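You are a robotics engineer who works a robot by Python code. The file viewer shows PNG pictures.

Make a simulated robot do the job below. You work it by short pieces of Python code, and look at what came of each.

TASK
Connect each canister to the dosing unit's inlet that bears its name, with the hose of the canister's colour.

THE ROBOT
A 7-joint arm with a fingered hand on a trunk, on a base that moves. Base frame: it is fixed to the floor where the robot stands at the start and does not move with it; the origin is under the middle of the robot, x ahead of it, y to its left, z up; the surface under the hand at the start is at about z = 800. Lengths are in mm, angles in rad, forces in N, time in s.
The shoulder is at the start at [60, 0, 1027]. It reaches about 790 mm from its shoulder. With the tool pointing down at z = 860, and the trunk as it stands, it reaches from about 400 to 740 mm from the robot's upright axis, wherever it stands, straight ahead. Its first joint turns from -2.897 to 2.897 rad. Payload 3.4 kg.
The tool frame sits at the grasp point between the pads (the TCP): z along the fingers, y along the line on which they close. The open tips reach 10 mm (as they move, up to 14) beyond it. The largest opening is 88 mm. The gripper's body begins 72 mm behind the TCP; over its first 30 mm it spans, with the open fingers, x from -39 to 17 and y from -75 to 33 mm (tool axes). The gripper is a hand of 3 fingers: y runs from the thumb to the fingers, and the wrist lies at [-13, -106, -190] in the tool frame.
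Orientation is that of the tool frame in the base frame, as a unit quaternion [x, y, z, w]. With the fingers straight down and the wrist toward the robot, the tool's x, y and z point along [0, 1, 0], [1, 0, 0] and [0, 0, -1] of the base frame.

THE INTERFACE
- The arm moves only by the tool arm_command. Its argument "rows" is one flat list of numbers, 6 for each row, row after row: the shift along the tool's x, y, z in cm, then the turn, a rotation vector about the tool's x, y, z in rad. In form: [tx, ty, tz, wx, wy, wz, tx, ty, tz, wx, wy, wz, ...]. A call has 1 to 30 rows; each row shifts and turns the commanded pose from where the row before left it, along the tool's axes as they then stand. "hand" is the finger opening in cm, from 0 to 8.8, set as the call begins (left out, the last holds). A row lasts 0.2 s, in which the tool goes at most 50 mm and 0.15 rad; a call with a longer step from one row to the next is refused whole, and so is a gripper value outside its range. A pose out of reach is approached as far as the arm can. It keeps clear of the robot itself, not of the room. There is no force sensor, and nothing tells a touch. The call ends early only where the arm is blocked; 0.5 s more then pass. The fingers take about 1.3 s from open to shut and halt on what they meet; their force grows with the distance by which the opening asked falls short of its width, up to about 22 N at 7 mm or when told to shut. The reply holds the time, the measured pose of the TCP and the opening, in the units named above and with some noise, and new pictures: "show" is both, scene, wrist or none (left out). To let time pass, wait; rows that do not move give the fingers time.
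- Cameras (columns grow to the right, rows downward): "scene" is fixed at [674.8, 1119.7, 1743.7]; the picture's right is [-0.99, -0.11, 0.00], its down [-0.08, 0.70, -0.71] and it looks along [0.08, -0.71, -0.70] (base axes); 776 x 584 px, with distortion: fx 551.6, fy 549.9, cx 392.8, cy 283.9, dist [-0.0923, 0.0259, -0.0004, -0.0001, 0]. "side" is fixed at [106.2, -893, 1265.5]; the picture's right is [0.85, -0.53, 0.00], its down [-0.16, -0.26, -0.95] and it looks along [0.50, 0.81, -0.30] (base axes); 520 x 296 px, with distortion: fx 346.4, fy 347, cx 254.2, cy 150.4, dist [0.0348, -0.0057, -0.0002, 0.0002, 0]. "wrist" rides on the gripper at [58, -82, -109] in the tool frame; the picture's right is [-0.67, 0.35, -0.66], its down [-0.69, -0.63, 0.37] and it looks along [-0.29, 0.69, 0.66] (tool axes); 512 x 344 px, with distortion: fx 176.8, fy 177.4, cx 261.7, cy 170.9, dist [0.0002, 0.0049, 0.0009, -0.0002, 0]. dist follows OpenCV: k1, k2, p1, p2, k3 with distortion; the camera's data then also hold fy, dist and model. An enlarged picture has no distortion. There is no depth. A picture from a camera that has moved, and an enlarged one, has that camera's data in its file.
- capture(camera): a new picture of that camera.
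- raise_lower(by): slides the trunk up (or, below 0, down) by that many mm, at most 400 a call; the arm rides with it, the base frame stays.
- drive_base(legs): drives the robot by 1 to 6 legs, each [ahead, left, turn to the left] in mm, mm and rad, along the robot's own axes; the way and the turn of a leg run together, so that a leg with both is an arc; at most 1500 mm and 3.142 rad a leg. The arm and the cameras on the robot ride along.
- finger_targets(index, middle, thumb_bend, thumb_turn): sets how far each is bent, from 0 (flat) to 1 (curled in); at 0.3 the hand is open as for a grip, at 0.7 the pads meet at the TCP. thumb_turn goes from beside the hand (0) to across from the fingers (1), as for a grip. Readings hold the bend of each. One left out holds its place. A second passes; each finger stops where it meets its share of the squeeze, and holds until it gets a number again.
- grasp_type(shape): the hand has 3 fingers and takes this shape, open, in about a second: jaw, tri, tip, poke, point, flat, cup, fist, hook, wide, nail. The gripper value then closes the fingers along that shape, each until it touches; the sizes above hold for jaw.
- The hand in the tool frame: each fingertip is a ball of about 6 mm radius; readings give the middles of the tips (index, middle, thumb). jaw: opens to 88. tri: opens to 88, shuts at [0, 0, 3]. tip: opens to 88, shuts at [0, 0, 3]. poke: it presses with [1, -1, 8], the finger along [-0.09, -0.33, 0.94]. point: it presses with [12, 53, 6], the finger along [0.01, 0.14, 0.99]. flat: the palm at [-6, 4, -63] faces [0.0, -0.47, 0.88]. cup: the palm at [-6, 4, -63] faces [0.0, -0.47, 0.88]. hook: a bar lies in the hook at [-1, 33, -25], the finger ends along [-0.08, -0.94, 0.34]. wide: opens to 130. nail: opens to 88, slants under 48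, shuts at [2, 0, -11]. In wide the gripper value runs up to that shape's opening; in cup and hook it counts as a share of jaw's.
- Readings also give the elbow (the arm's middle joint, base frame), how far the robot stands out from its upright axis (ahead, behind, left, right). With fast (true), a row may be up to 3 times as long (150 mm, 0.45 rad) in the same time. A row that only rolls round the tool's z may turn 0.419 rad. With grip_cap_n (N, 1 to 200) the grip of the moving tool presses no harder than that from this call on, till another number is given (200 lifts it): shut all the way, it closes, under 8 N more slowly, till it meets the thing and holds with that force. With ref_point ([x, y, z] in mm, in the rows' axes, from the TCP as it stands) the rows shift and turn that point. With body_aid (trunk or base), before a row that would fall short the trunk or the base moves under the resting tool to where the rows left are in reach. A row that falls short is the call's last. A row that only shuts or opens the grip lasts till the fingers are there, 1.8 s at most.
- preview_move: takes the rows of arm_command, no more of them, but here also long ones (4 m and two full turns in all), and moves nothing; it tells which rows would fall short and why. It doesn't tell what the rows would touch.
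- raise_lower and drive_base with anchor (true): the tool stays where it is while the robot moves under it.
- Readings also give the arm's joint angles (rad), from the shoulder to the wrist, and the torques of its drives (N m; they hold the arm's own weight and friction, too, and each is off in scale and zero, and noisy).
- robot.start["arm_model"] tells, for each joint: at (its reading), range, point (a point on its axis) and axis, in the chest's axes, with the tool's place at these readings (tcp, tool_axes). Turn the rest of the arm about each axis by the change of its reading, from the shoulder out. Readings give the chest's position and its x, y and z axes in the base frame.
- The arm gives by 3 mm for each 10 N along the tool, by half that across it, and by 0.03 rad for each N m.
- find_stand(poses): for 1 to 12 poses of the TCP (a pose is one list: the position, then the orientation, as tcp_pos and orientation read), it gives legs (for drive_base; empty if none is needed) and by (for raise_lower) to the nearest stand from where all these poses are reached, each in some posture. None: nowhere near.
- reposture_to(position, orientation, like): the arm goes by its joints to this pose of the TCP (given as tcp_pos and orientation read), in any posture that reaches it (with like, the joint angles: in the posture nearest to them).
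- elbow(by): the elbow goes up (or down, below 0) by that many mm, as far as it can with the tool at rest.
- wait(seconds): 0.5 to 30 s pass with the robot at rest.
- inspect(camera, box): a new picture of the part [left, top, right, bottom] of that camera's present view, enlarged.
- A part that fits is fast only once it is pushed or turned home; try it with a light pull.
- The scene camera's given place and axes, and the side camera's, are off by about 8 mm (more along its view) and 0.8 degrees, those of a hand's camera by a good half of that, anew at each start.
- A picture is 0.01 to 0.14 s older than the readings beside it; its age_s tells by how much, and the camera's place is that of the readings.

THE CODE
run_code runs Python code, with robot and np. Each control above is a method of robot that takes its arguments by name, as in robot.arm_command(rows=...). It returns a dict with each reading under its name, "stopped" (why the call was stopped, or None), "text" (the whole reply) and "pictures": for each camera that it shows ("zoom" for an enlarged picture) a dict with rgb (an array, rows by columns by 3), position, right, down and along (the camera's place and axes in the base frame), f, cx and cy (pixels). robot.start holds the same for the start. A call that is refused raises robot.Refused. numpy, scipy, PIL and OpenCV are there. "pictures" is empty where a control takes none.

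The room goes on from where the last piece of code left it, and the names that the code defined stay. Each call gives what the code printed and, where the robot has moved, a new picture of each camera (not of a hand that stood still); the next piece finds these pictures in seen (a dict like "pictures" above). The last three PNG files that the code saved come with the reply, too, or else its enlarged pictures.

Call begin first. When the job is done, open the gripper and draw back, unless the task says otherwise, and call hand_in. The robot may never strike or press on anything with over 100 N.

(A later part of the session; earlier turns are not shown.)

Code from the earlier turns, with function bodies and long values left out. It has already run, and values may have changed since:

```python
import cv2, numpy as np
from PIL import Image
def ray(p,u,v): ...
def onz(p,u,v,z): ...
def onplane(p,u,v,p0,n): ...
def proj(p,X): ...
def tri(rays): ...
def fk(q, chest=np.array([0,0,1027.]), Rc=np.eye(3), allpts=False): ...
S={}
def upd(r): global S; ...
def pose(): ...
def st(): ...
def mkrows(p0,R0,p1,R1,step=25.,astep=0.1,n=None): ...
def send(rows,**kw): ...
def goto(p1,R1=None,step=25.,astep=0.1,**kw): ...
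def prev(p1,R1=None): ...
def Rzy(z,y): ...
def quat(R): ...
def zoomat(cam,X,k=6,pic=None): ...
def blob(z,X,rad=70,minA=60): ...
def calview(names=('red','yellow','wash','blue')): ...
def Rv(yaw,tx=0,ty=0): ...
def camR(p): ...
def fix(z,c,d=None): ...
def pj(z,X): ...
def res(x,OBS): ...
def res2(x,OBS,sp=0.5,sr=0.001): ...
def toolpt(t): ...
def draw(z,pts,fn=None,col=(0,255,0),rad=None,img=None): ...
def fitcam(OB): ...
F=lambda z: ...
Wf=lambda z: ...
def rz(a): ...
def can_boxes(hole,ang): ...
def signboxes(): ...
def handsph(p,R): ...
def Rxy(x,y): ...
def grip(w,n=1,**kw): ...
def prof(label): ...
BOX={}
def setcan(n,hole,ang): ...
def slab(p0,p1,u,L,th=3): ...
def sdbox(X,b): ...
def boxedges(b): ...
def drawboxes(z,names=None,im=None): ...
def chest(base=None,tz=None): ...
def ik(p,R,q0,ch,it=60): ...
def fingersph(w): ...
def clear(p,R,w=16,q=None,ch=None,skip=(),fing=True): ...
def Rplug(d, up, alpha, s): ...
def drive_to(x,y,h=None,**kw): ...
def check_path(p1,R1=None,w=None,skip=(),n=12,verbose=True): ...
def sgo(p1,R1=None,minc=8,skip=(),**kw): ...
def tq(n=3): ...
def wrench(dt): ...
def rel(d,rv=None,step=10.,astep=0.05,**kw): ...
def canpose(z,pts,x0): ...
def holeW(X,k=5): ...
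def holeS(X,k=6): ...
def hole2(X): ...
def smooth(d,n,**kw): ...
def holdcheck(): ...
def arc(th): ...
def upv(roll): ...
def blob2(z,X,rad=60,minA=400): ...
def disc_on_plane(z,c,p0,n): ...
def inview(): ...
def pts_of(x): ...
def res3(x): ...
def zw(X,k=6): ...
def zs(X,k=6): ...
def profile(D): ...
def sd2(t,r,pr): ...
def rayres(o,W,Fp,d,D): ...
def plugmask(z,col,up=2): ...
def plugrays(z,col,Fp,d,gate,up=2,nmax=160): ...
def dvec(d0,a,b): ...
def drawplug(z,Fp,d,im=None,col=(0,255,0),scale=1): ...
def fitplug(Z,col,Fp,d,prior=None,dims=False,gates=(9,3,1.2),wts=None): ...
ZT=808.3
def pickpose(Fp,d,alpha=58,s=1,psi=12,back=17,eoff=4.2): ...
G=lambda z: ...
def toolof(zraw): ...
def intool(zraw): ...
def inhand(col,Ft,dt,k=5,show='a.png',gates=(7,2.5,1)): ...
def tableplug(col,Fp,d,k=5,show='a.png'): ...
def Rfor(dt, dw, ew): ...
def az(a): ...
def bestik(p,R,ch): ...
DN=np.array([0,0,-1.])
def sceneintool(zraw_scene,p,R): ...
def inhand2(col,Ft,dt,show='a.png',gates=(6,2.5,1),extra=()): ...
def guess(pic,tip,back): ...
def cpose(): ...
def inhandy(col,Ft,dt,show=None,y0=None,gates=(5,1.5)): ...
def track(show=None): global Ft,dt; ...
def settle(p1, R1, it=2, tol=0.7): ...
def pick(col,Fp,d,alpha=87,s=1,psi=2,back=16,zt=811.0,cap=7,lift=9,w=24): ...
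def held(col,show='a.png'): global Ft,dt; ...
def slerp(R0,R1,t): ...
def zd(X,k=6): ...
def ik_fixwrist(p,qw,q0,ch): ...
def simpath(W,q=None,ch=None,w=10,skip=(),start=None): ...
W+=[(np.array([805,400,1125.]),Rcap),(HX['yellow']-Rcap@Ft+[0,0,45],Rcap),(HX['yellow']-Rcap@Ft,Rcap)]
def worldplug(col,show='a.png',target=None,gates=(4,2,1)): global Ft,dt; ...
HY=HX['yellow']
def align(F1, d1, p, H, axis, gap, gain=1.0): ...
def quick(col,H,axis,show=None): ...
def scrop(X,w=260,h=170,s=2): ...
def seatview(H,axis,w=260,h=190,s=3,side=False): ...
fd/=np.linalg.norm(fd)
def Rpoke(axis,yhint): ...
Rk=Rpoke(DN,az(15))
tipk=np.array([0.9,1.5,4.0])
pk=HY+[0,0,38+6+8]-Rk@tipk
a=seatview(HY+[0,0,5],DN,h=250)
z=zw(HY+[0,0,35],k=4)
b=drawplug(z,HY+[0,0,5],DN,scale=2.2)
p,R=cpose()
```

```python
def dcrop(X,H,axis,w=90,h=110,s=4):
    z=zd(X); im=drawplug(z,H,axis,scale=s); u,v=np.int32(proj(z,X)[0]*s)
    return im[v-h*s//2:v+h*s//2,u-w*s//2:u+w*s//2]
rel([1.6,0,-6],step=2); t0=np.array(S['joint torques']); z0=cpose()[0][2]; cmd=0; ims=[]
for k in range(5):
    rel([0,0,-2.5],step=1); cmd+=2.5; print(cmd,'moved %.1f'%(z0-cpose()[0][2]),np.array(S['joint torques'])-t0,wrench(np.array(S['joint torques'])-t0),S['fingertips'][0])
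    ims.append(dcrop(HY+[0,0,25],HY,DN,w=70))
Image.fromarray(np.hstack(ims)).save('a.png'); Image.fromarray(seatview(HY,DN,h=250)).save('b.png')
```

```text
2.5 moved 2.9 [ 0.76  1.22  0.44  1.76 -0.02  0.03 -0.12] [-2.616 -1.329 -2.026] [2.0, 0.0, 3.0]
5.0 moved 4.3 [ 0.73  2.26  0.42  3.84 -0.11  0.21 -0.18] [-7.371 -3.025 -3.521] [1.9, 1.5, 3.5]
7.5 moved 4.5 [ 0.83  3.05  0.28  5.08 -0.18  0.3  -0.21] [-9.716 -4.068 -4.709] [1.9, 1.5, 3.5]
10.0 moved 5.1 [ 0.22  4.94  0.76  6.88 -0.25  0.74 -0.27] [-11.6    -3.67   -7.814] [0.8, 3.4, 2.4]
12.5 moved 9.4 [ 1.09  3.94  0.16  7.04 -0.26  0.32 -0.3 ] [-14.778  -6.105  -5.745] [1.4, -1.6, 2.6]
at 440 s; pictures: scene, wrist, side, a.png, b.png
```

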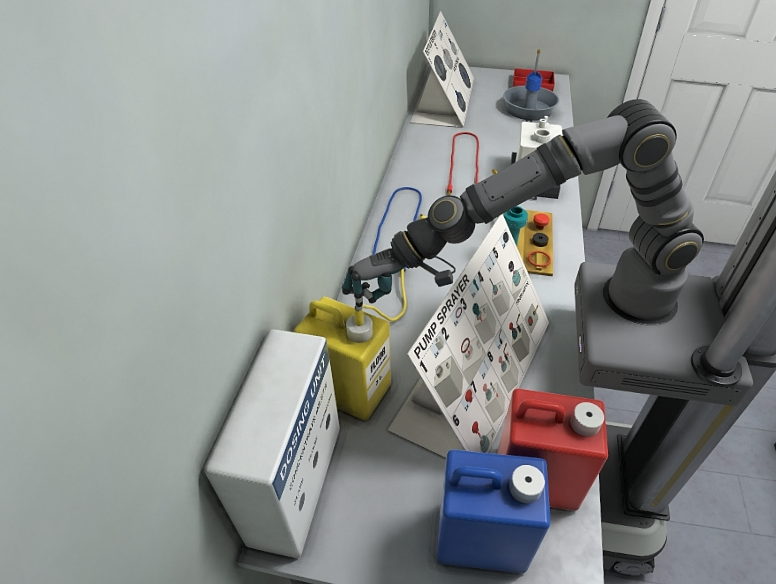

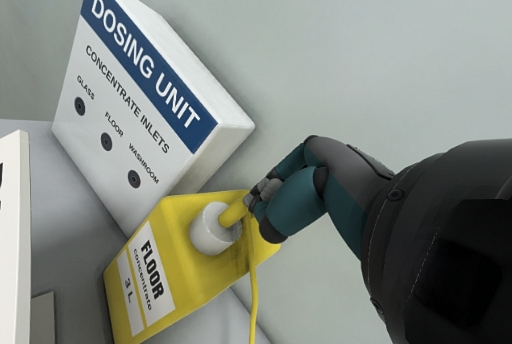

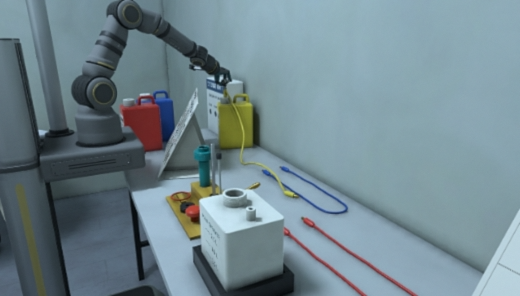

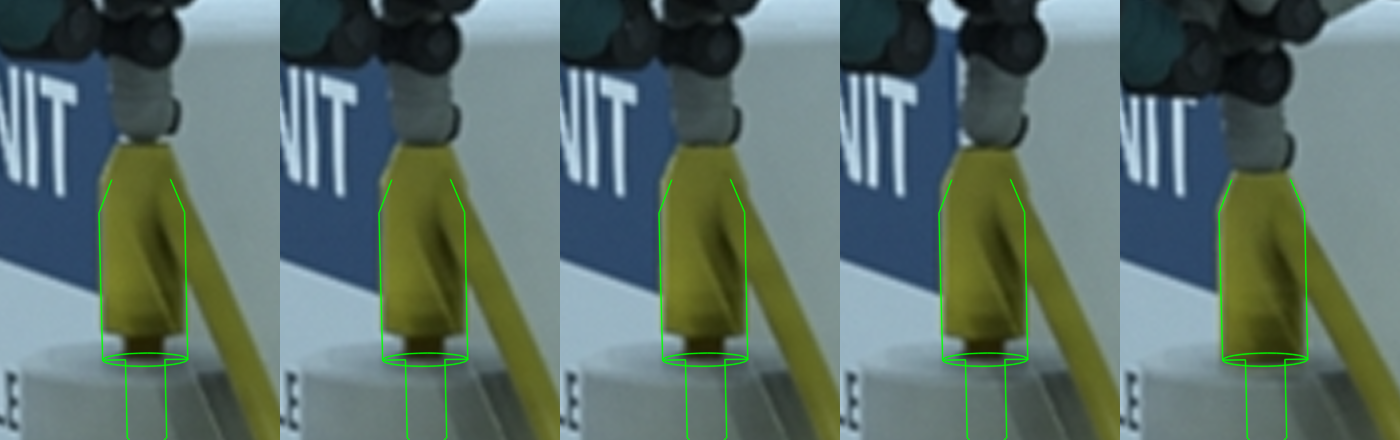

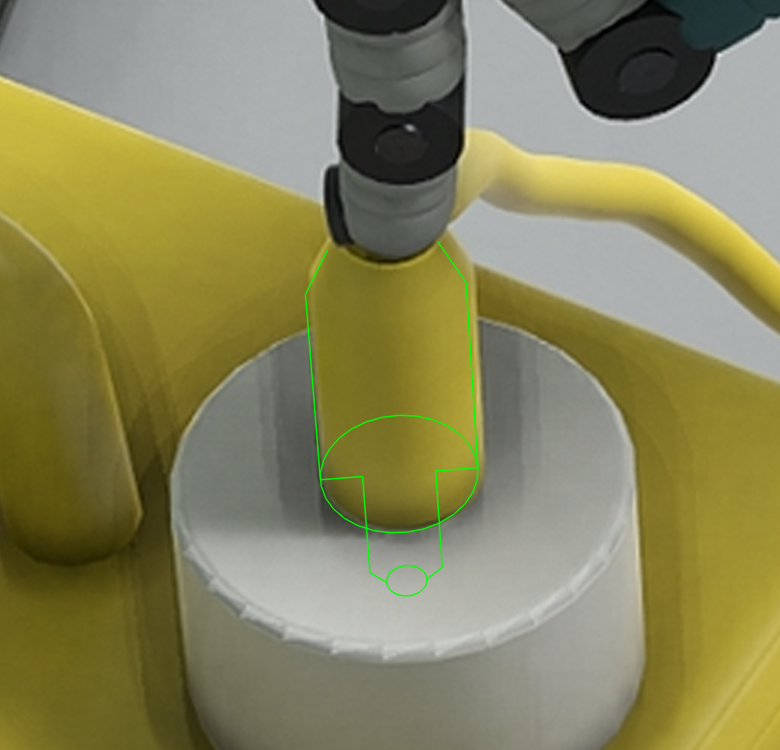

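```python
rel([0,0,-1.5],step=1); print(z0-cpose()[0][2],np.array(S['joint torques'])-t0)
rel([0,0,12],step=3); rel([0,0,50],step=15); upd(robot.wait(seconds=1))
Image.fromarray(np.hstack([seatview(HY,DN,w=200,h=146)[:438],dcrop(HY+[0,0,20],HY,DN,w=110)[:438]])).save('a.png')
upd(robot.grasp_type(shape='jaw')); grip(26)
sq=F(robot.capture(camera='scene')['pictures']['scene'])
Image.fromarray(zs([740,-20,810],k=4.5)['rgb']).save('b.png')
```

```text
9.1283890979214 [ 1.25  4.63  0.    7.15 -0.29  0.31 -0.33]
at 447 s; pictures: scene, wrist, side, a.png, b.png
```

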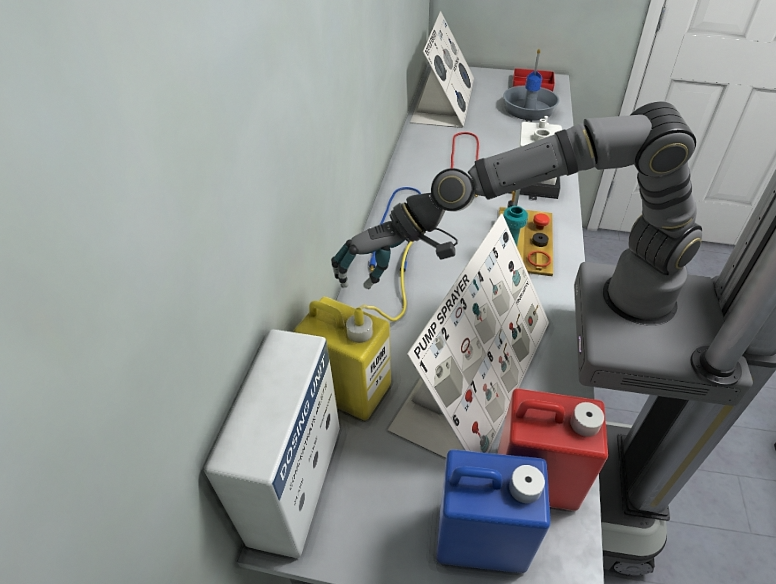

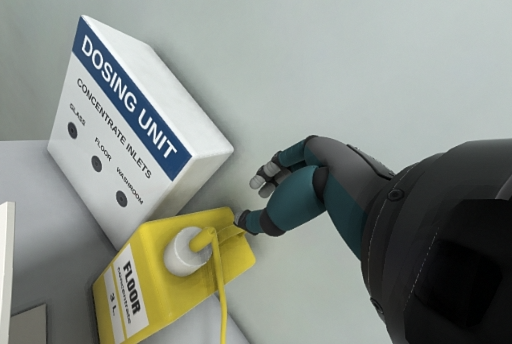

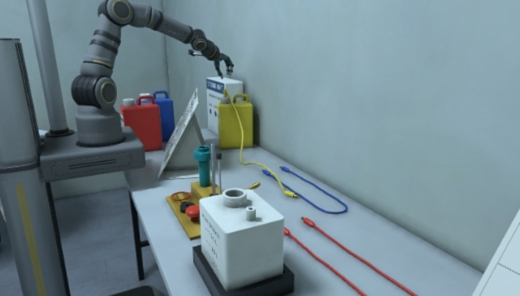

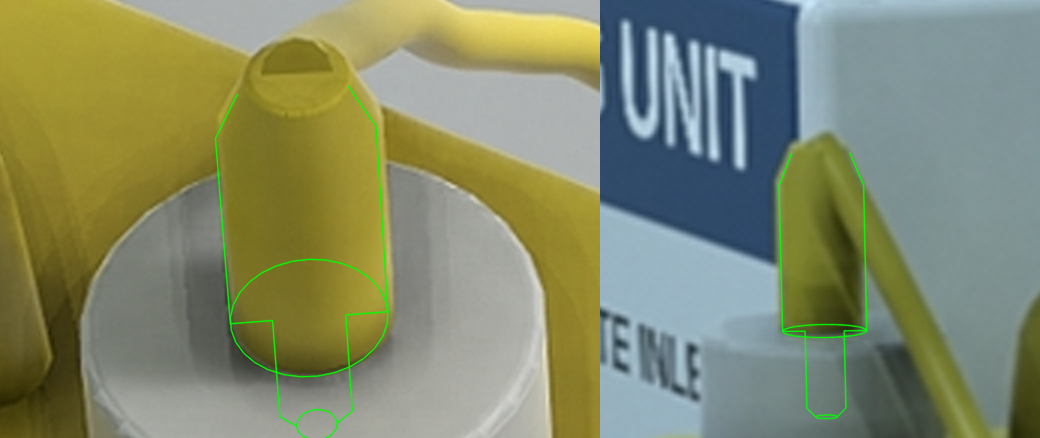

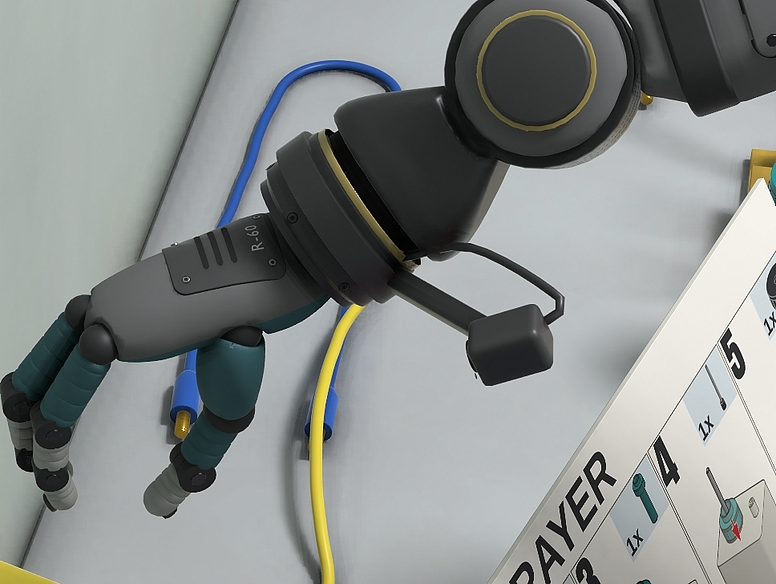

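```python
sgo([750,330,1170],Rv(-10),step=25,astep=0.12); upd(robot.elbow(by=60))
drive_to(186,-30,-0.087); st()
Z=zs([740,-60,810],k=5); Image.fromarray(Z['rgb']).save('b.png')
wq=Wf(robot.capture(camera='wrist')['pictures']['wrist'])
```

```text
path clearance (87, 'yellow_handle', 'f1', np.float64(0.08)) ik 0.0 [-1.17  0.28 -1.18  1.56  0.21  0.83  0.1 ]
base [190.4, -36.2, -0.085] tcp [736.6, 0.2, 1169.4]
t 452.5 p [ 736.6    0.2 1169.4] x [ 0.17   0.985 -0.001] y [ 0.985 -0.17   0.002] z [ 0.001 -0.002 -1.   ] w 26.3 
  q [-1.066, 0.244, -1.026, 1.557, 0.112, 0.819, 0.161] base [190.4, -36.2, -0.085] trunk [-585.0, 5.0] elbow [321.9, 13.3, 1357.9]
at 453 s; pictures: scene, wrist, side, b.png
```

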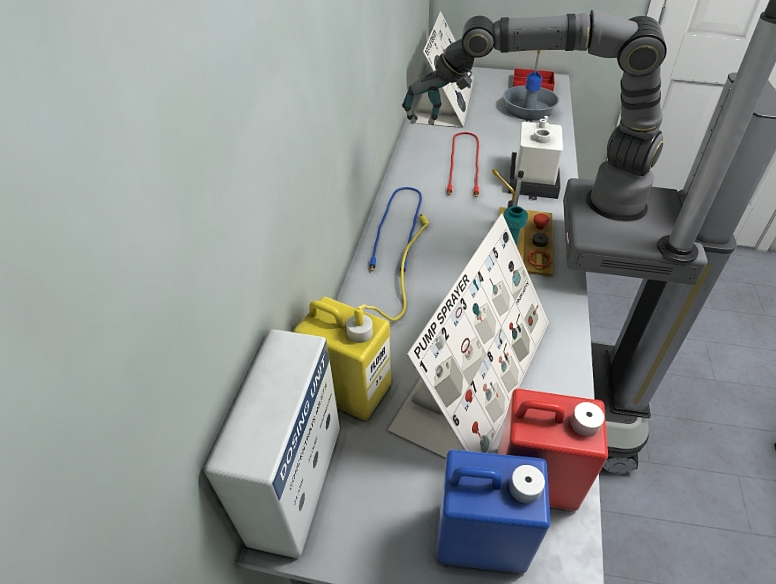

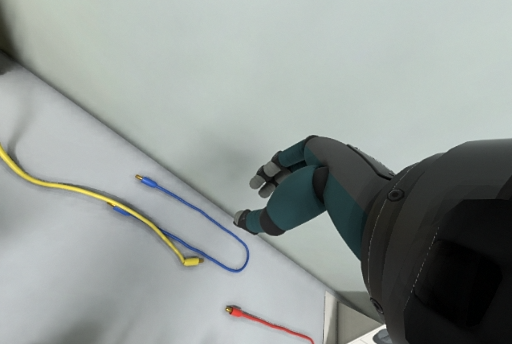

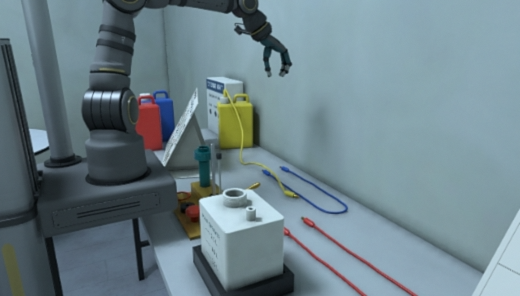

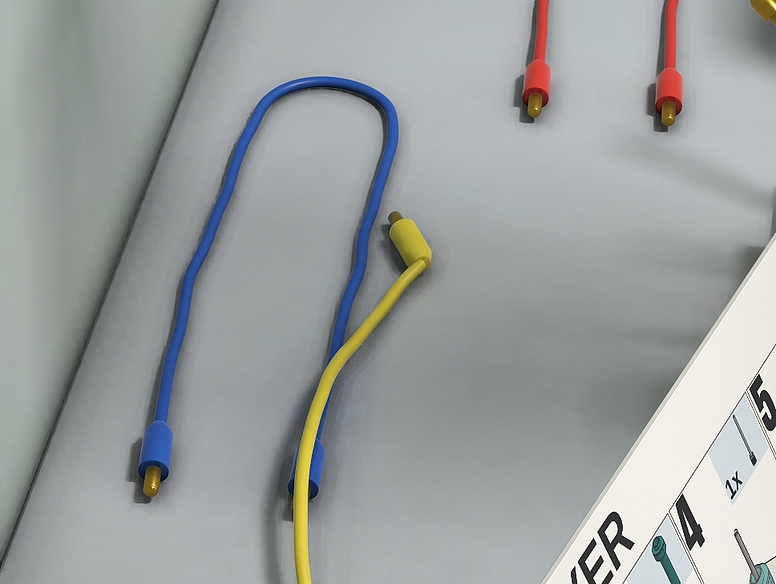

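```python
a=onz(Z,393,213,ZT); b=onz(Z,425,262,ZT); d0=(a-b)/np.linalg.norm(a-b); F0=a-15.9*d0; print(F0,d0)
sgo([730,-90,930],Rv(-15),step=25)
Zs=[zw(F0-15*d0,k=4),zs(F0),zd(F0)]
F1,d1,i1=fitplug(Zs[:2],'yellow',F0,d0,gates=(10,5,2.5,1)); print(F1,d1,i1,'rear',F1-30*d1)
Image.fromarray(np.hstack([drawplug(Zs[0],F1,d1,scale=1.5)[:516],drawplug(Zs[1],F1,d1,scale=3)[618:1134,864:1464]])).save('a.png'); Image.fromarray(drawplug(Zs[2],F1,d1,scale=2)).save('b.png')
```

```text
[ 733.91  -119.947  808.3  ] [ 0.436 -0.9    0.   ]
path clearance (115, 'wall', 'f7', np.float64(0.08)) ik 0.0001 [-0.33  0.49 -0.4   1.97  0.62  0.1  -0.39]
[ 734.478 -115.395  810.805] [ 0.387 -0.919 -0.078] {'n': [137, 64], 'med': [0.08, 0.16]} rear [722.878 -87.827 813.136]
at 455 s; pictures: scene, wrist, side, a.png, b.png
```

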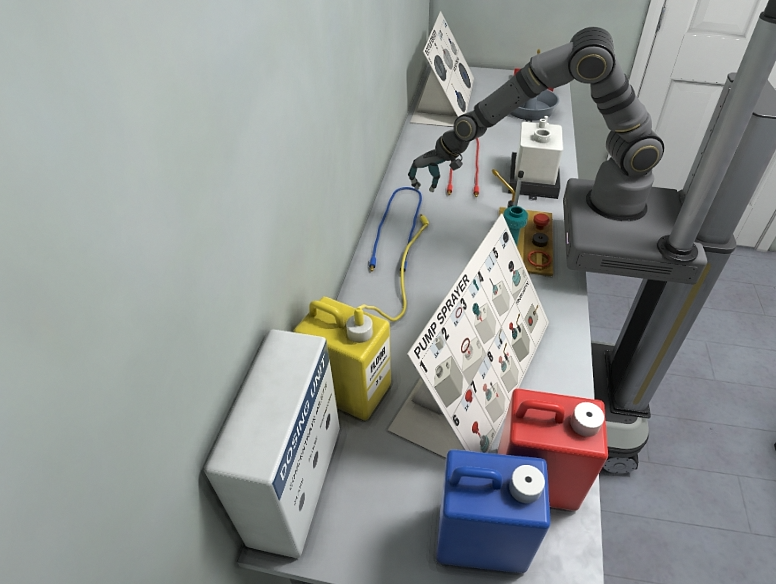

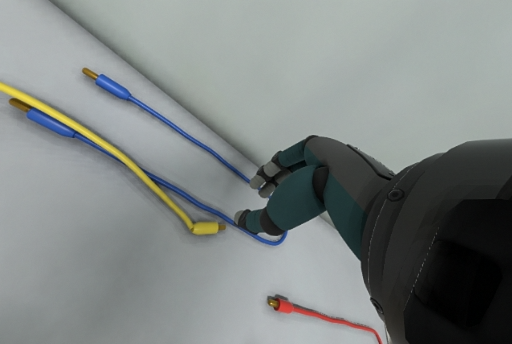

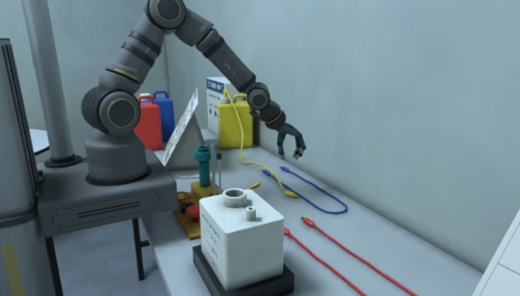

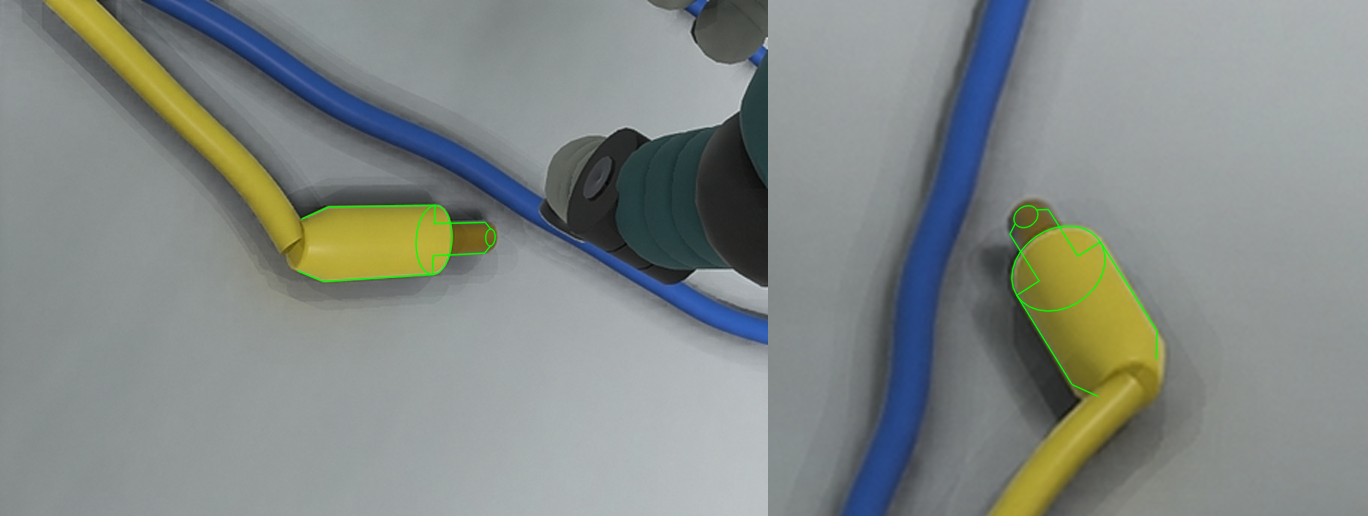

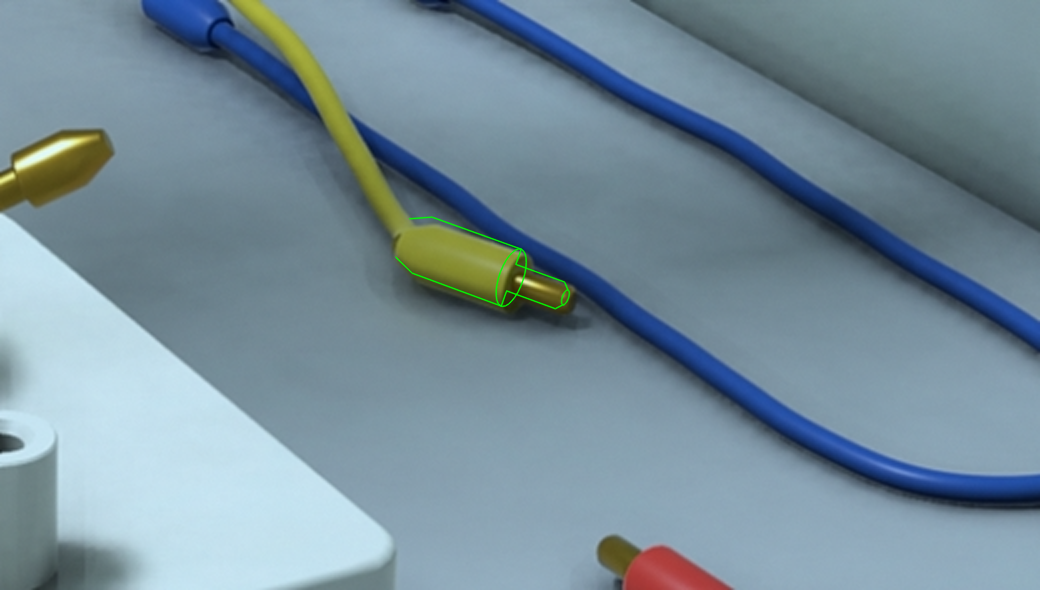

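```python
FY,dY=tableplug('yellow',F1,d1,show=None)
pp,Rp=pickpose(FY,dY,alpha=88,s=-1,psi=2,back=17,eoff=0); pp[2]=811
grip(20); sgo(pp+[0,0,30],Rp,step=20); st()
Ft,dt=pick('yellow',FY,dY,alpha=88,s=-1,back=17,w=20,lift=12)
z=zw(pose()[0],k=3.5); Image.fromarray(cv2.resize(z['rgb'],None,fx=1.5,fy=1.5)).save('a.png'); Image.fromarray(zs(pose()[0])['rgb']).save('b.png')
```

```text
plug [ 735.42  -116.791  808.3  ] [ 0.381 -0.925 -0.   ] {'n': [173], 'med': [0.13]}
path clearance (32, 'table', 'f2', np.float64(1.0)) ik 0.0001 [ 0.78  0.91  0.66  1.84  0.04  0.03 -0.99]
t 459.0 p [ 728.2 -102.   840.8] x [-0.37   0.928 -0.036] y [0.928 0.371 0.043] z [ 0.054 -0.017 -0.998] w 18.3 
  q [0.782, 0.911, 0.667, 1.852, 0.028, 0.016, -0.962] base [190.5, -36.0, -0.085] trunk [-585.0, 5.0] elbow [408.9, -189.8, 1250.7]
at [-1.319 -1.988  1.029]
closed [-1.42  -1.673  0.815] 10.5 [[5.1, 10.7, 4.9], [-8.6, 12.5, 2.5], [0.3, -13.1, 2.5]]
expected [-15.856   1.865   4.136] [-0.999  0.002  0.036]
lifted 10.5 [[5.1, 10.7, 4.9], [-8.6, 12.5, 2.5], [0.3, -13.1, 2.5]]
at 465 s; pictures: scene, wrist, side, a.png, b.png
```

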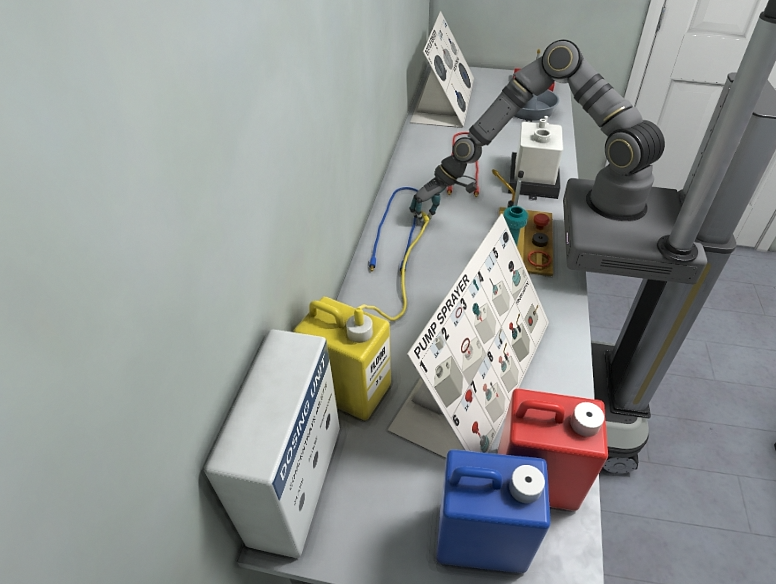

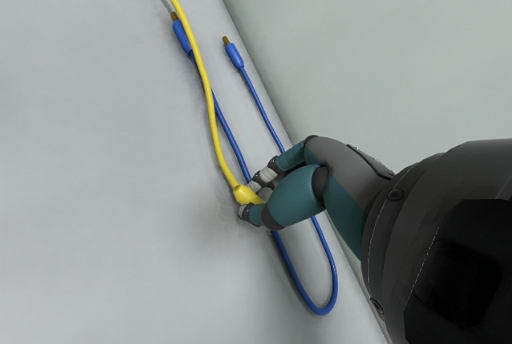

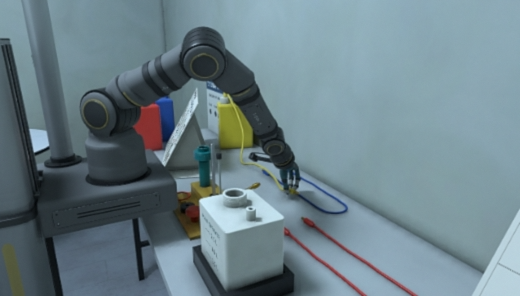

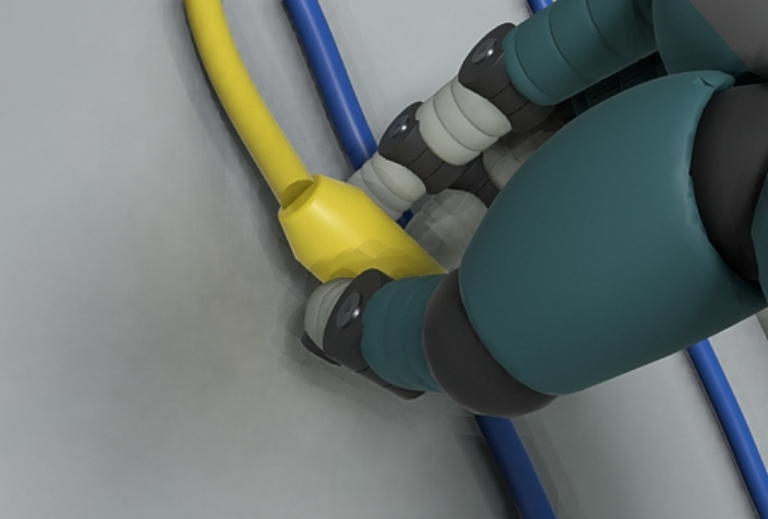

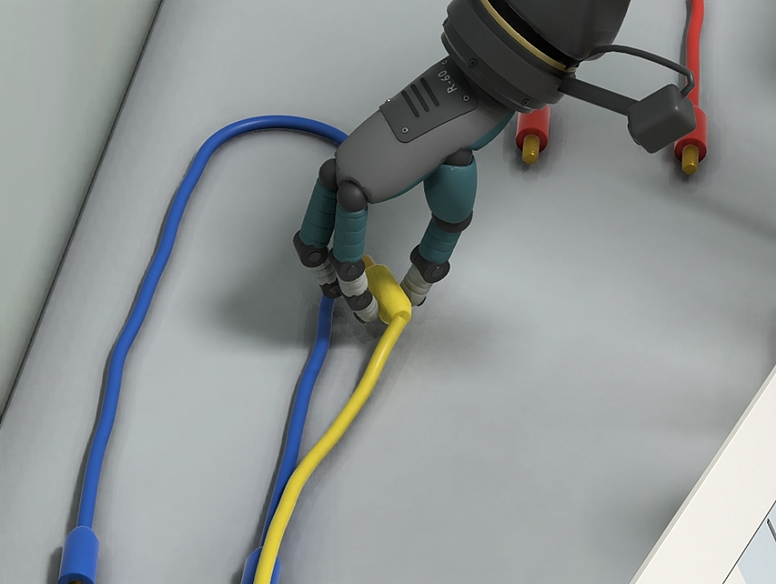

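```python
p,R=pose(); sgo([700,-60,832],rz(35)@R,step=10,astep=0.07,minc=5); print(S['width'])
a=zs(pose()[0])['rgb']
p,R=pose(); sgo([695,-30,832],rz(45)@R,step=10,astep=0.07,minc=5); print(S['width']); st()
Image.fromarray(np.hstack([a,zs(pose()[0])['rgb']])).save('b.png')
```

```text
path clearance (15, 'table', 'f2', np.float64(0.08)) ik 0.0009 [ 0.93  1.12  0.89  1.75 -0.24  0.43 -1.35]
10.7
path clearance (23, 'table', 'f2', np.float64(0.08)) ik 0.001 [ 0.7   1.31  0.93  1.33 -0.32  1.08 -1.86]
10.7
t 470.6 p [694.7 -30.2 831.4] x [-0.978 -0.208 -0.03 ] y [-0.209  0.977  0.035] z [ 0.022  0.041 -0.999] w 10.7 
  q [0.696, 1.307, 0.925, 1.323, -0.312, 1.077, -1.862] base [190.5, -36.0, -0.085] trunk [-585.0, 5.0] elbow [453.7, -199.4, 1158.9]
at 471 s; pictures: scene, wrist, side, b.png
```

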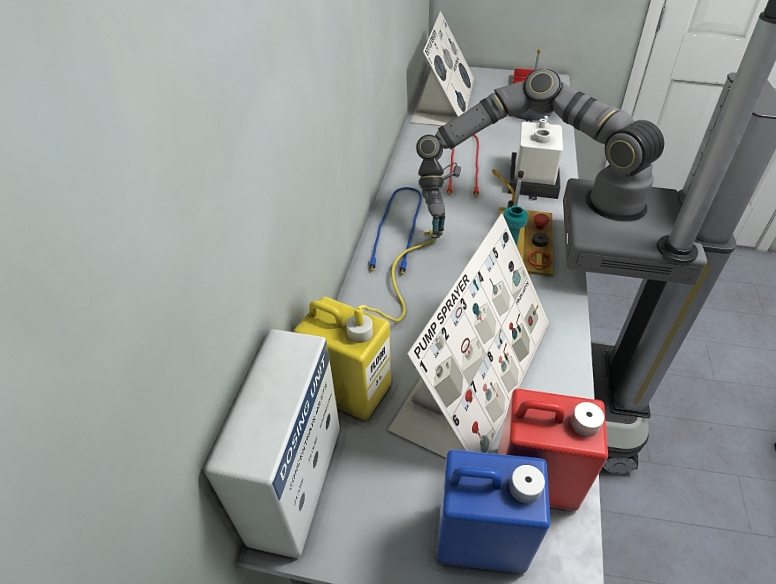

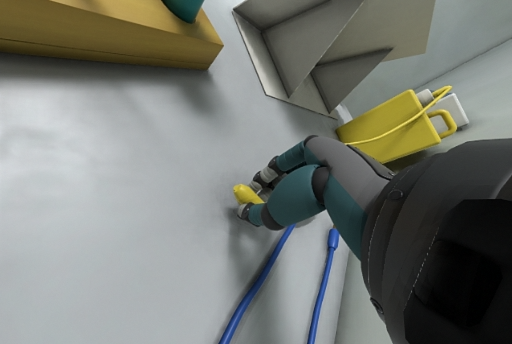

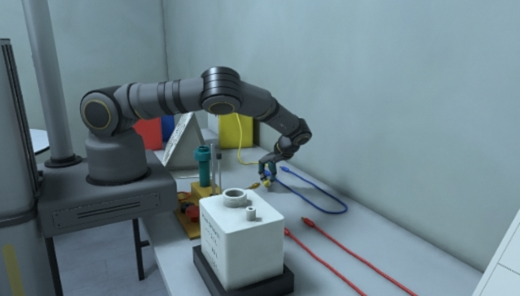

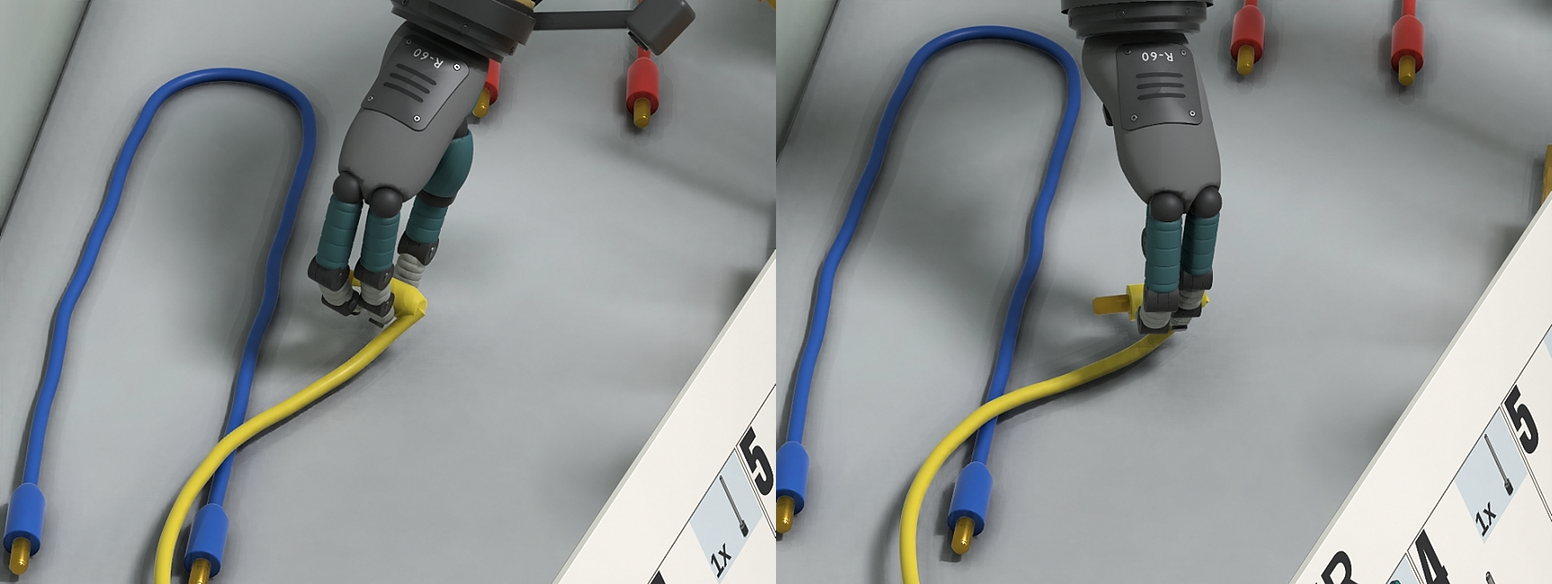

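```python
for a_ in (-20,-30,-40):
    pp,Rp=pickpose(np.array([712,-68,ZT]),az(a_),alpha=58,s=1,psi=0,eoff=2.2)
    q,e=ik(pp,Rp,[-0.3,1.1,-0.2,1.3,-0.5,0.8,2.5],chest()); print(a_,np.round(q,2),round(e,4),clear(pp,Rp,w=24,q=q,skip=('table',)))
p,R=pose(); sgo([696,-62,826],rz(-42)@R,step=10,astep=0.07,minc=5); upd(robot.elbow(by=50))
p,R=cpose(); rel([0,0,811.8-p[2]],step=3); grip(24); rel([0,0,12],step=4); sgo(pose()[0]+[0,0,70],step=20); st()
Z=zs([720,-40,810],k=6); Image.fromarray(Z['rgb']).save('b.png')
```

```text
-20 [-0.92  1.11 -0.63  1.76 -0.45  0.6   2.98] 0.001 [(29, 'sign', 'fore0.5'), (36, 'pump', 'fore0.8'), (62, 'signback', 'fore0.6')]
-30 [-0.86  1.15 -0.59  1.62 -0.34  0.79  2.98] 0.001 [(22, 'sign', 'fore0.5'), (53, 'pump', 'fore0.8'), (66, 'signback', 'fore0.6')]
-40 [-0.82  1.21 -0.6   1.46 -0.2   0.98  2.98] 0.0009 [(20, 'sign', 'fore0.5'), (67, 'pump', 'fore0.6'), (68, 'signback', 'fore0.5')]
path clearance (17, 'table', 'f2', np.float64(0.92)) ik 0.0008 [ 0.92  1.13  0.86  1.72 -0.16  0.46 -1.46]
path clearance (20, 'table', 'f2', np.float64(0.08)) ik 0.0002 [ 0.52  0.7   0.37  1.77  0.72  0.68 -1.97]
t 479.4 p [694.4 -60.5 894.2] x [-0.869  0.493 -0.029] y [0.492 0.87  0.03 ] z [ 0.04   0.012 -0.999] w 25.3 
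  q [0.532, 0.698, 0.377, 1.775, 0.71, 0.675, -1.962] base [190.5, -36.0, -0.085] trunk [-585.0, 5.0] elbow [411.6, -138.2, 1289.9]
at 479 s; pictures: scene, wrist, side, b.png
```

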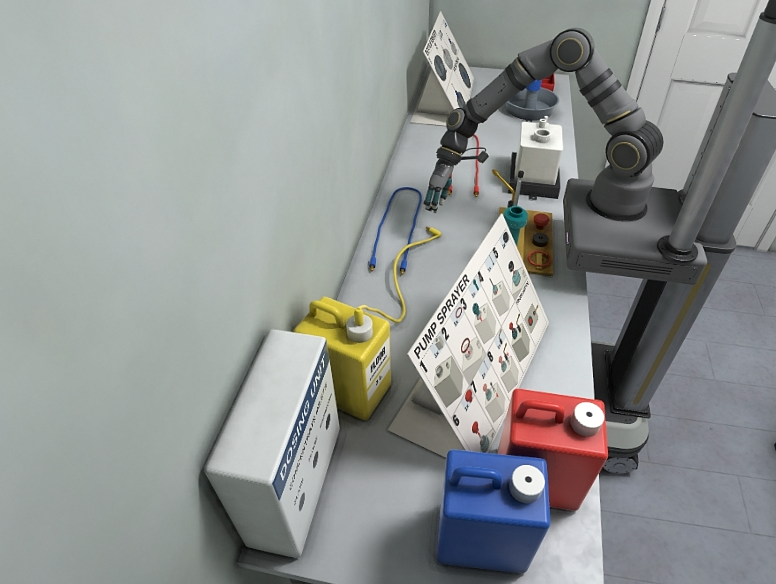

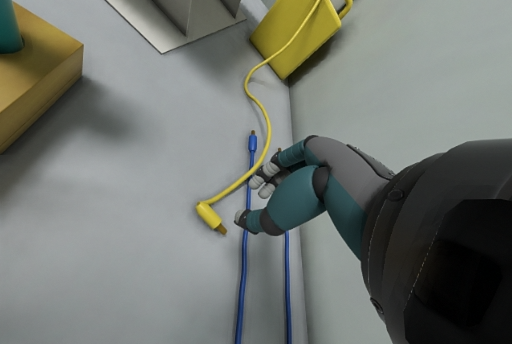

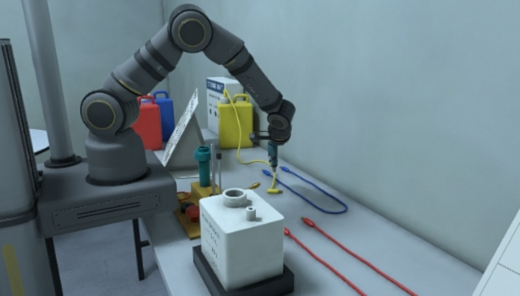

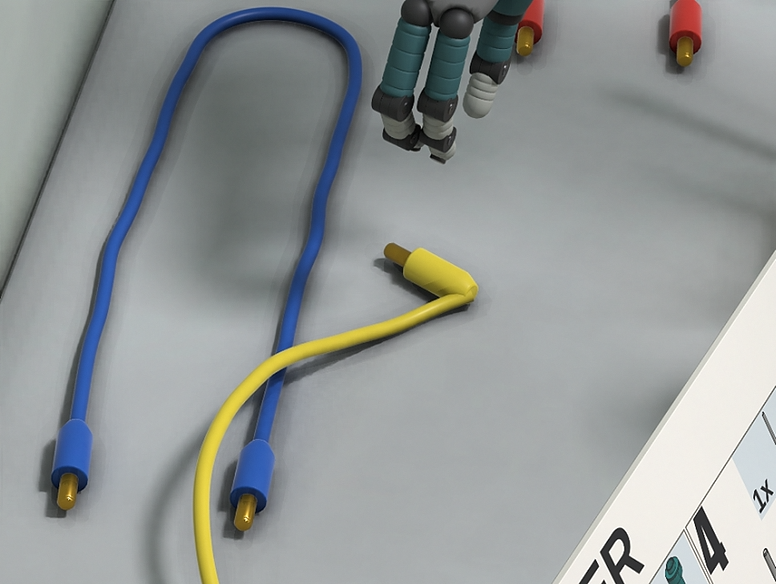

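```python
a=onz(Z,385,249,ZT); b=onz(Z,472,292,ZT); d0=(a-b)/np.linalg.norm(a-b); F0=a-15.9*d0
FY,dY=tableplug('yellow',F0,d0); print(np.degrees(np.arctan2(dY[1],dY[0])))
for base in ([190,-36,-0.085],[190,20,-0.085],[190,60,-0.085]):
  for dy in (0,10):
    for al in (57,):
        pp,Rp=pickpose(FY,rz(dy)@dY,alpha=al,s=1,psi=0,eoff=2.2,back=14)
        ch=chest(base); q,e=ik(pp,Rp,[-0.1,1.0,0,1.5,-1.0,0.8,2.5],ch); print(base,dy,al,np.round(q,2),round(e,4),np.round(fk(q,*ch,allpts=True)[2][3]),clear(pp,Rp,w=24,q=q,ch=ch,skip=('table',)))
```

```text
plug [708.46  -65.428 808.3  ] [ 0.806 -0.592 -0.   ] {'n': [154], 'med': [0.04]}
-36.27007757205033
[190, -36, -0.085] 0 57 [-0.87  1.21 -0.62  1.51 -0.21  0.91  2.98] 0.0009 [ 443.  125. 1178.] [(16, 'sign', 'fore0.5'), (61, 'pump', 'fore0.6'), (62, 'signback', 'fore0.5')]
[190, -36, -0.085] 10 57 [-0.92  1.15 -0.63  1.66 -0.34  0.72  2.98] 0.0009 [ 433.  130. 1192.] [(22, 'sign', 'fore0.5'), (43, 'pump', 'fore0.8'), (59, 'signback', 'fore0.6')]
[190, 20, -0.085] 0 57 [-0.76  1.17 -0.61  1.59 -0.32  0.8   2.98] 0.0009 [ 459.  156. 1187.] [(3, 'sign', 'fore0.5'), (58, 'signback', 'fore0.5'), (68, 'pump', 'fore0.8')]
[190, 20, -0.085] 10 57 [-0.82  1.14 -0.64  1.73 -0.43  0.6   2.98] 0.0009 [ 449.  165. 1197.] [(5, 'sign', 'fore0.5'), (50, 'pump', 'fore0.8'), (53, 'signback', 'fore0.6')]
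[190, 60, -0.085] 0 57 [-0.67  1.16 -0.6   1.62 -0.4   0.73  2.98] 0.0009 [ 470.  176. 1191.] [(-3, 'sign', 'fore0.5'), (58, 'signback', 'fore0.5'), (73, 'pump', 'fore0.8')]
[190, 60, -0.085] 10 57 [-0.73  1.13 -0.65  1.76 -0.5   0.53  2.98] 0.001 [ 461.  187. 1197.] [(-6, 'sign', 'fore0.5'), (51, 'signback', 'fore0.6'), (55, 'pump', 'fore0.8')]
at 479 s; pictures: a.png
```

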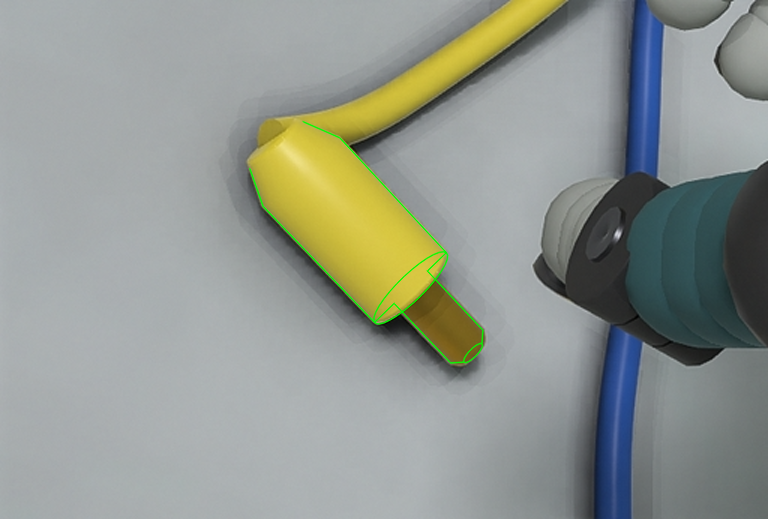

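```python
for base in ([180,-100,-0.085],[175,-130,-0.085]):
  for dy in (0,8):
        pp,Rp=pickpose(FY,rz(dy)@dY,alpha=57,s=1,psi=0,eoff=2.2,back=14)
        ch=chest(base); q,e=ik(pp,Rp,[-0.1,1.0,0,1.5,-1.0,0.8,2.5],ch); print(base,dy,np.round(q,2),round(e,4),np.round(fk(q,*ch,allpts=True)[2][3]),clear(pp,Rp,w=24,q=q,ch=ch,skip=('table',)))
sgo([720,0,1050],Rv(0),step=25,astep=0.13); upd(robot.elbow(by=60))
drive_to(178,-105,-0.085); st()
pp,Rp=pickpose(FY,rz(5)@dY,alpha=57,s=1,psi=0,eoff=2.2,back=14)
Wp=[(np.array([730,-70,1020.]),Rv(-65)),(pp+[10,0,130],Rp),(pp+[0,0,25],Rp),(pp,Rp)]
simpath(Wp,w=24,skip=('table',))
```

```text
[180, -100, -0.085] 0 [-0.95  1.29 -0.64  1.31 -0.11  1.08  2.98] 0.0009 [ 424.   77. 1157.] [(40, 'sign', 'fore0.5'), (45, 'pump', 'fore0.6'), (71, 'signback', 'fore0.5')]
[180, -100, -0.085] 8 [-0.97  1.22 -0.6   1.45 -0.24  0.93  2.98] 0.001 [ 416.   80. 1175.] [(37, 'pump', 'fore0.8'), (44, 'sign', 'fore0.6'), (69, 'signback', 'fore0.6')]
[175, -130, -0.085] 0 [-0.97  1.35 -0.65  1.19 -0.06  1.18  2.98] 0.001 [ 417.   52. 1144.] [(37, 'pump', 'fore0.6'), (52, 'sign', 'fore0.5'), (77, 'signback', 'fore0.6')]
[175, -130, -0.085] 8 [-0.99  1.26 -0.59  1.34 -0.2   1.02  2.98] 0.0009 [ 409.   55. 1164.] [(33, 'pump', 'fore0.8'), (53, 'sign', 'fore0.6'), (75, 'signback', 'fore0.6')]
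path clearance (66, 'rods', 'h7', np.float64(0.08)) ik 0.0003 [-0.33  0.17 -0.2   1.92 -0.01  0.41  0.07]
base [175.4, -104.0, -0.086] tcp [707.0, -70.1, 1050.0]
t 483.6 p [ 707.   -70.1 1050. ] x [0.003 1.    0.003] y [ 1.    -0.003  0.003] z [ 0.003  0.003 -1.   ] w 25.3 
  q [-0.316, 0.166, -0.182, 1.918, -0.019, 0.412, 0.082] base [175.4, -104.0, -0.086] trunk [-584.0, 6.0] elbow [311.2, -93.1, 1361.8]
[ 730.  -70. 1020.] [-0.75  0.58 -0.52  1.51 -0.42  1.02  1.58] elbow [ 380.  -14. 1312.] (129, 'wall', 'f9') 0.0
[706. -58. 941.] [-1.01  0.94 -0.71  1.48 -0.26  1.15  2.82] elbow [ 391.   63. 1243.] (73, 'sign', 'fore0.8') 0.001
[696. -58. 836.] [-0.97  1.18 -0.63  1.44 -0.2   1.01  2.95] elbow [ 412.   78. 1185.] (40, 'sign', 'fore0.6') 0.0
[696. -58. 811.] [-0.96  1.25 -0.62  1.39 -0.19  0.99  2.97] elbow [ 417.   79. 1167.] (40, 'sign', 'fore0.6') 0.0
at 484 s; pictures: scene, wrist, side
```

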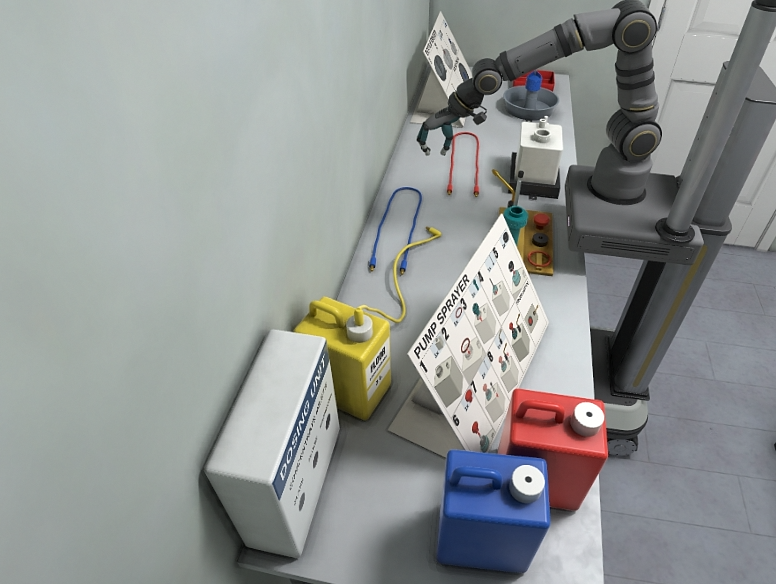

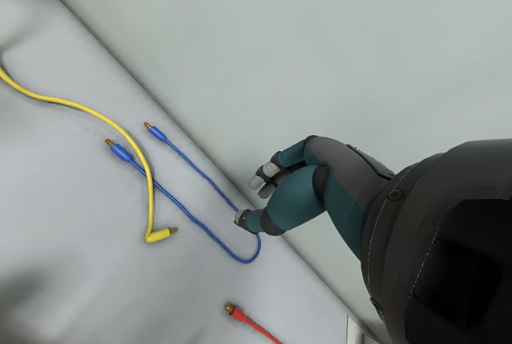

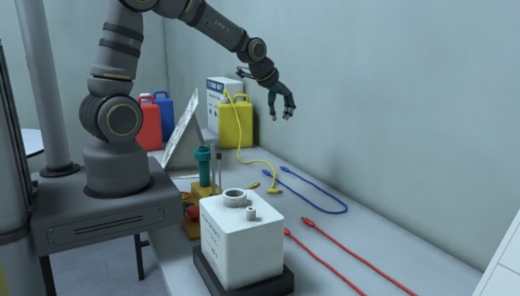

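```python
print(st())
print(BOX)
```

```text
t 483.6 p [ 707.   -70.1 1050. ] x [0.003 1.    0.003] y [ 1.    -0.003  0.003] z [ 0.003  0.003 -1.   ] w 25.3 
  q [-0.316, 0.166, -0.182, 1.918, -0.019, 0.412, 0.082] base [175.4, -104.0, -0.086] trunk [-584.0, 6.0] elbow [311.2, -93.1, 1361.8]
None
{'red': (array([473.923, 633.978, 900.   ]), array([[ 0.996,  0.087,  0.   ],
       [-0.087,  0.996, -0.   ],
       [-0.   ,  0.   ,  1.   ]]), array([ 75.,  50., 100.])), 'red_cap': (array([ 433.079,  637.552, 1012.5  ]), array([[ 0.996,  0.087,  0.   ],
       [-0.087,  0.996, -0.   ],
       [-0.   ,  0.   ,  1.   ]]), array([24. , 24. , 12.5])), 'red_handle': (array([ 503.809,  631.364, 1019.   ]), array([[ 0.996,  0.087,  0.   ],
       [-0.087,  0.996, -0.   ],
       [-0.   ,  0.   ,  1.   ]]), array([37.,  7., 19.])), 'blue': (array([573.568, 752.328, 900.   ]), array([[ 1.   ,  0.021,  0.   ],
       [-0.021,  1.   , -0.   ],
       [-0.   ,  0.   ,  1.   ]]), array([ 75.,  50., 100.])), 'blue_cap': (array([ 532.577,  753.187, 1012.5  ]), array([[ 1.   ,  0.021,  0.   ],
       [-0.021,  1.   , -0.   ],
       [-0.   ,  0.   ,  1.   ]]), array([24. , 24. , 12.5])), 'blue_handle': (array([ 603.562,  751.7  , 1019.   ]), array([[ 1.   ,  0.021,  0.   ],
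       [-0.021,  1.   , -0.   ],
       [-0.   ,  0.   ,  1.   ]]), array([37.,  7., 19.])), 'yellow': (array([850.227, 470.719, 900.   ]), array([[ 0.927,  0.375,  0.   ],
       [-0.375,  0.927, -0.   ],
       [-0.   ,  0.   ,  1.   ]]), array([ 75.,  50., 100.])), 'yellow_cap': (array([ 812.212,  486.078, 1012.5  ]), array([[ 0.927,  0.375,  0.   ],
       [-0.375,  0.927, -0.   ],
       [-0.   ,  0.   ,  1.   ]]), array([24. , 24. , 12.5])), 'yellow_handle': (array([ 878.042,  459.481, 1019.   ]), array([[ 0.927,  0.375,  0.   ],
       [-0.375,  0.927, -0.   ],
       [-0.   ,  0.   ,  1.   ]]), array([37.,  7., 19.])), 'unit': (array([909.799, 688.786, 937.   ]), array([[ 0.996,  0.088,  0.   ],
       [-0.088,  0.996, -0.   ],
       [-0.   ,  0.   ,  1.   ]]), array([ 50., 130., 137.])), 'table': (array([ 590.393, -164.404,  780.   ]), array([[ 0.996,  0.091,  0.   ],
       [-0.091,  0.996, -0.   ],
       [-0.   ,  0.   ,  1.   ]]), array([ 305., 1030.,   20.])), 'wall': (array([1020.209,  235.406, 1200.   ]), array([[ 0.996,  0.091,  0.   ],
       [-0.091,  0.996, -0.   ],
       [-0.   ,  0.   ,  1.   ]]), array([ 100., 2000., 1200.])), 'sign': (array([566.05 , 401.151, 931.15 ]), array([[ 0.464,  0.373, -0.803],
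       [-0.187,  0.928,  0.323],
       [ 0.866,  0.   ,  0.5  ]]), array([151.439, 220.   ,   3.   ])), 'signback': (array([636.537, 370.458, 898.362]), array([[-0.334,  0.373, -0.862],
       [ 0.157,  0.928,  0.347],
       [ 0.929,  0.   , -0.368]]), array([105.83, 220.  ,   3.  ])), 'tray': (array([457., -55., 825.]), array([[ 0.996,  0.091,  0.   ],
       [-0.091,  0.996, -0.   ],
       [-0.   ,  0.   ,  1.   ]]), array([ 80., 140.,  28.])), 'tank': (array([ 411., -353.,  892.]), array([[ 0.996,  0.091,  0.   ],
       [-0.091,  0.996, -0.   ],
       [-0.   ,  0.   ,  1.   ]]), array([64., 80., 92.])), 'pump': (array([504.,  31., 882.]), array([[ 0.996,  0.091,  0.   ],
       [-0.091,  0.996, -0.   ],
       [-0.   ,  0.   ,  1.   ]]), array([30., 30., 82.])), 'rods': (array([494., -77., 897.]), array([[ 0.996,  0.091,  0.   ],
       [-0.091,  0.996, -0.   ],
       [-0.   ,  0.   ,  1.   ]]), array([10., 40., 99.])), 'nozzle': (array([ 520., -180.,  865.]), array([[ 0.996,  0.091,  0.   ],
       [-0.091,  0.996, -0.   ],
       [-0.   ,  0.   ,  1.   ]]), array([38., 36., 63.]))}
at 484 s; pictures: none, as the robot has not moved
```

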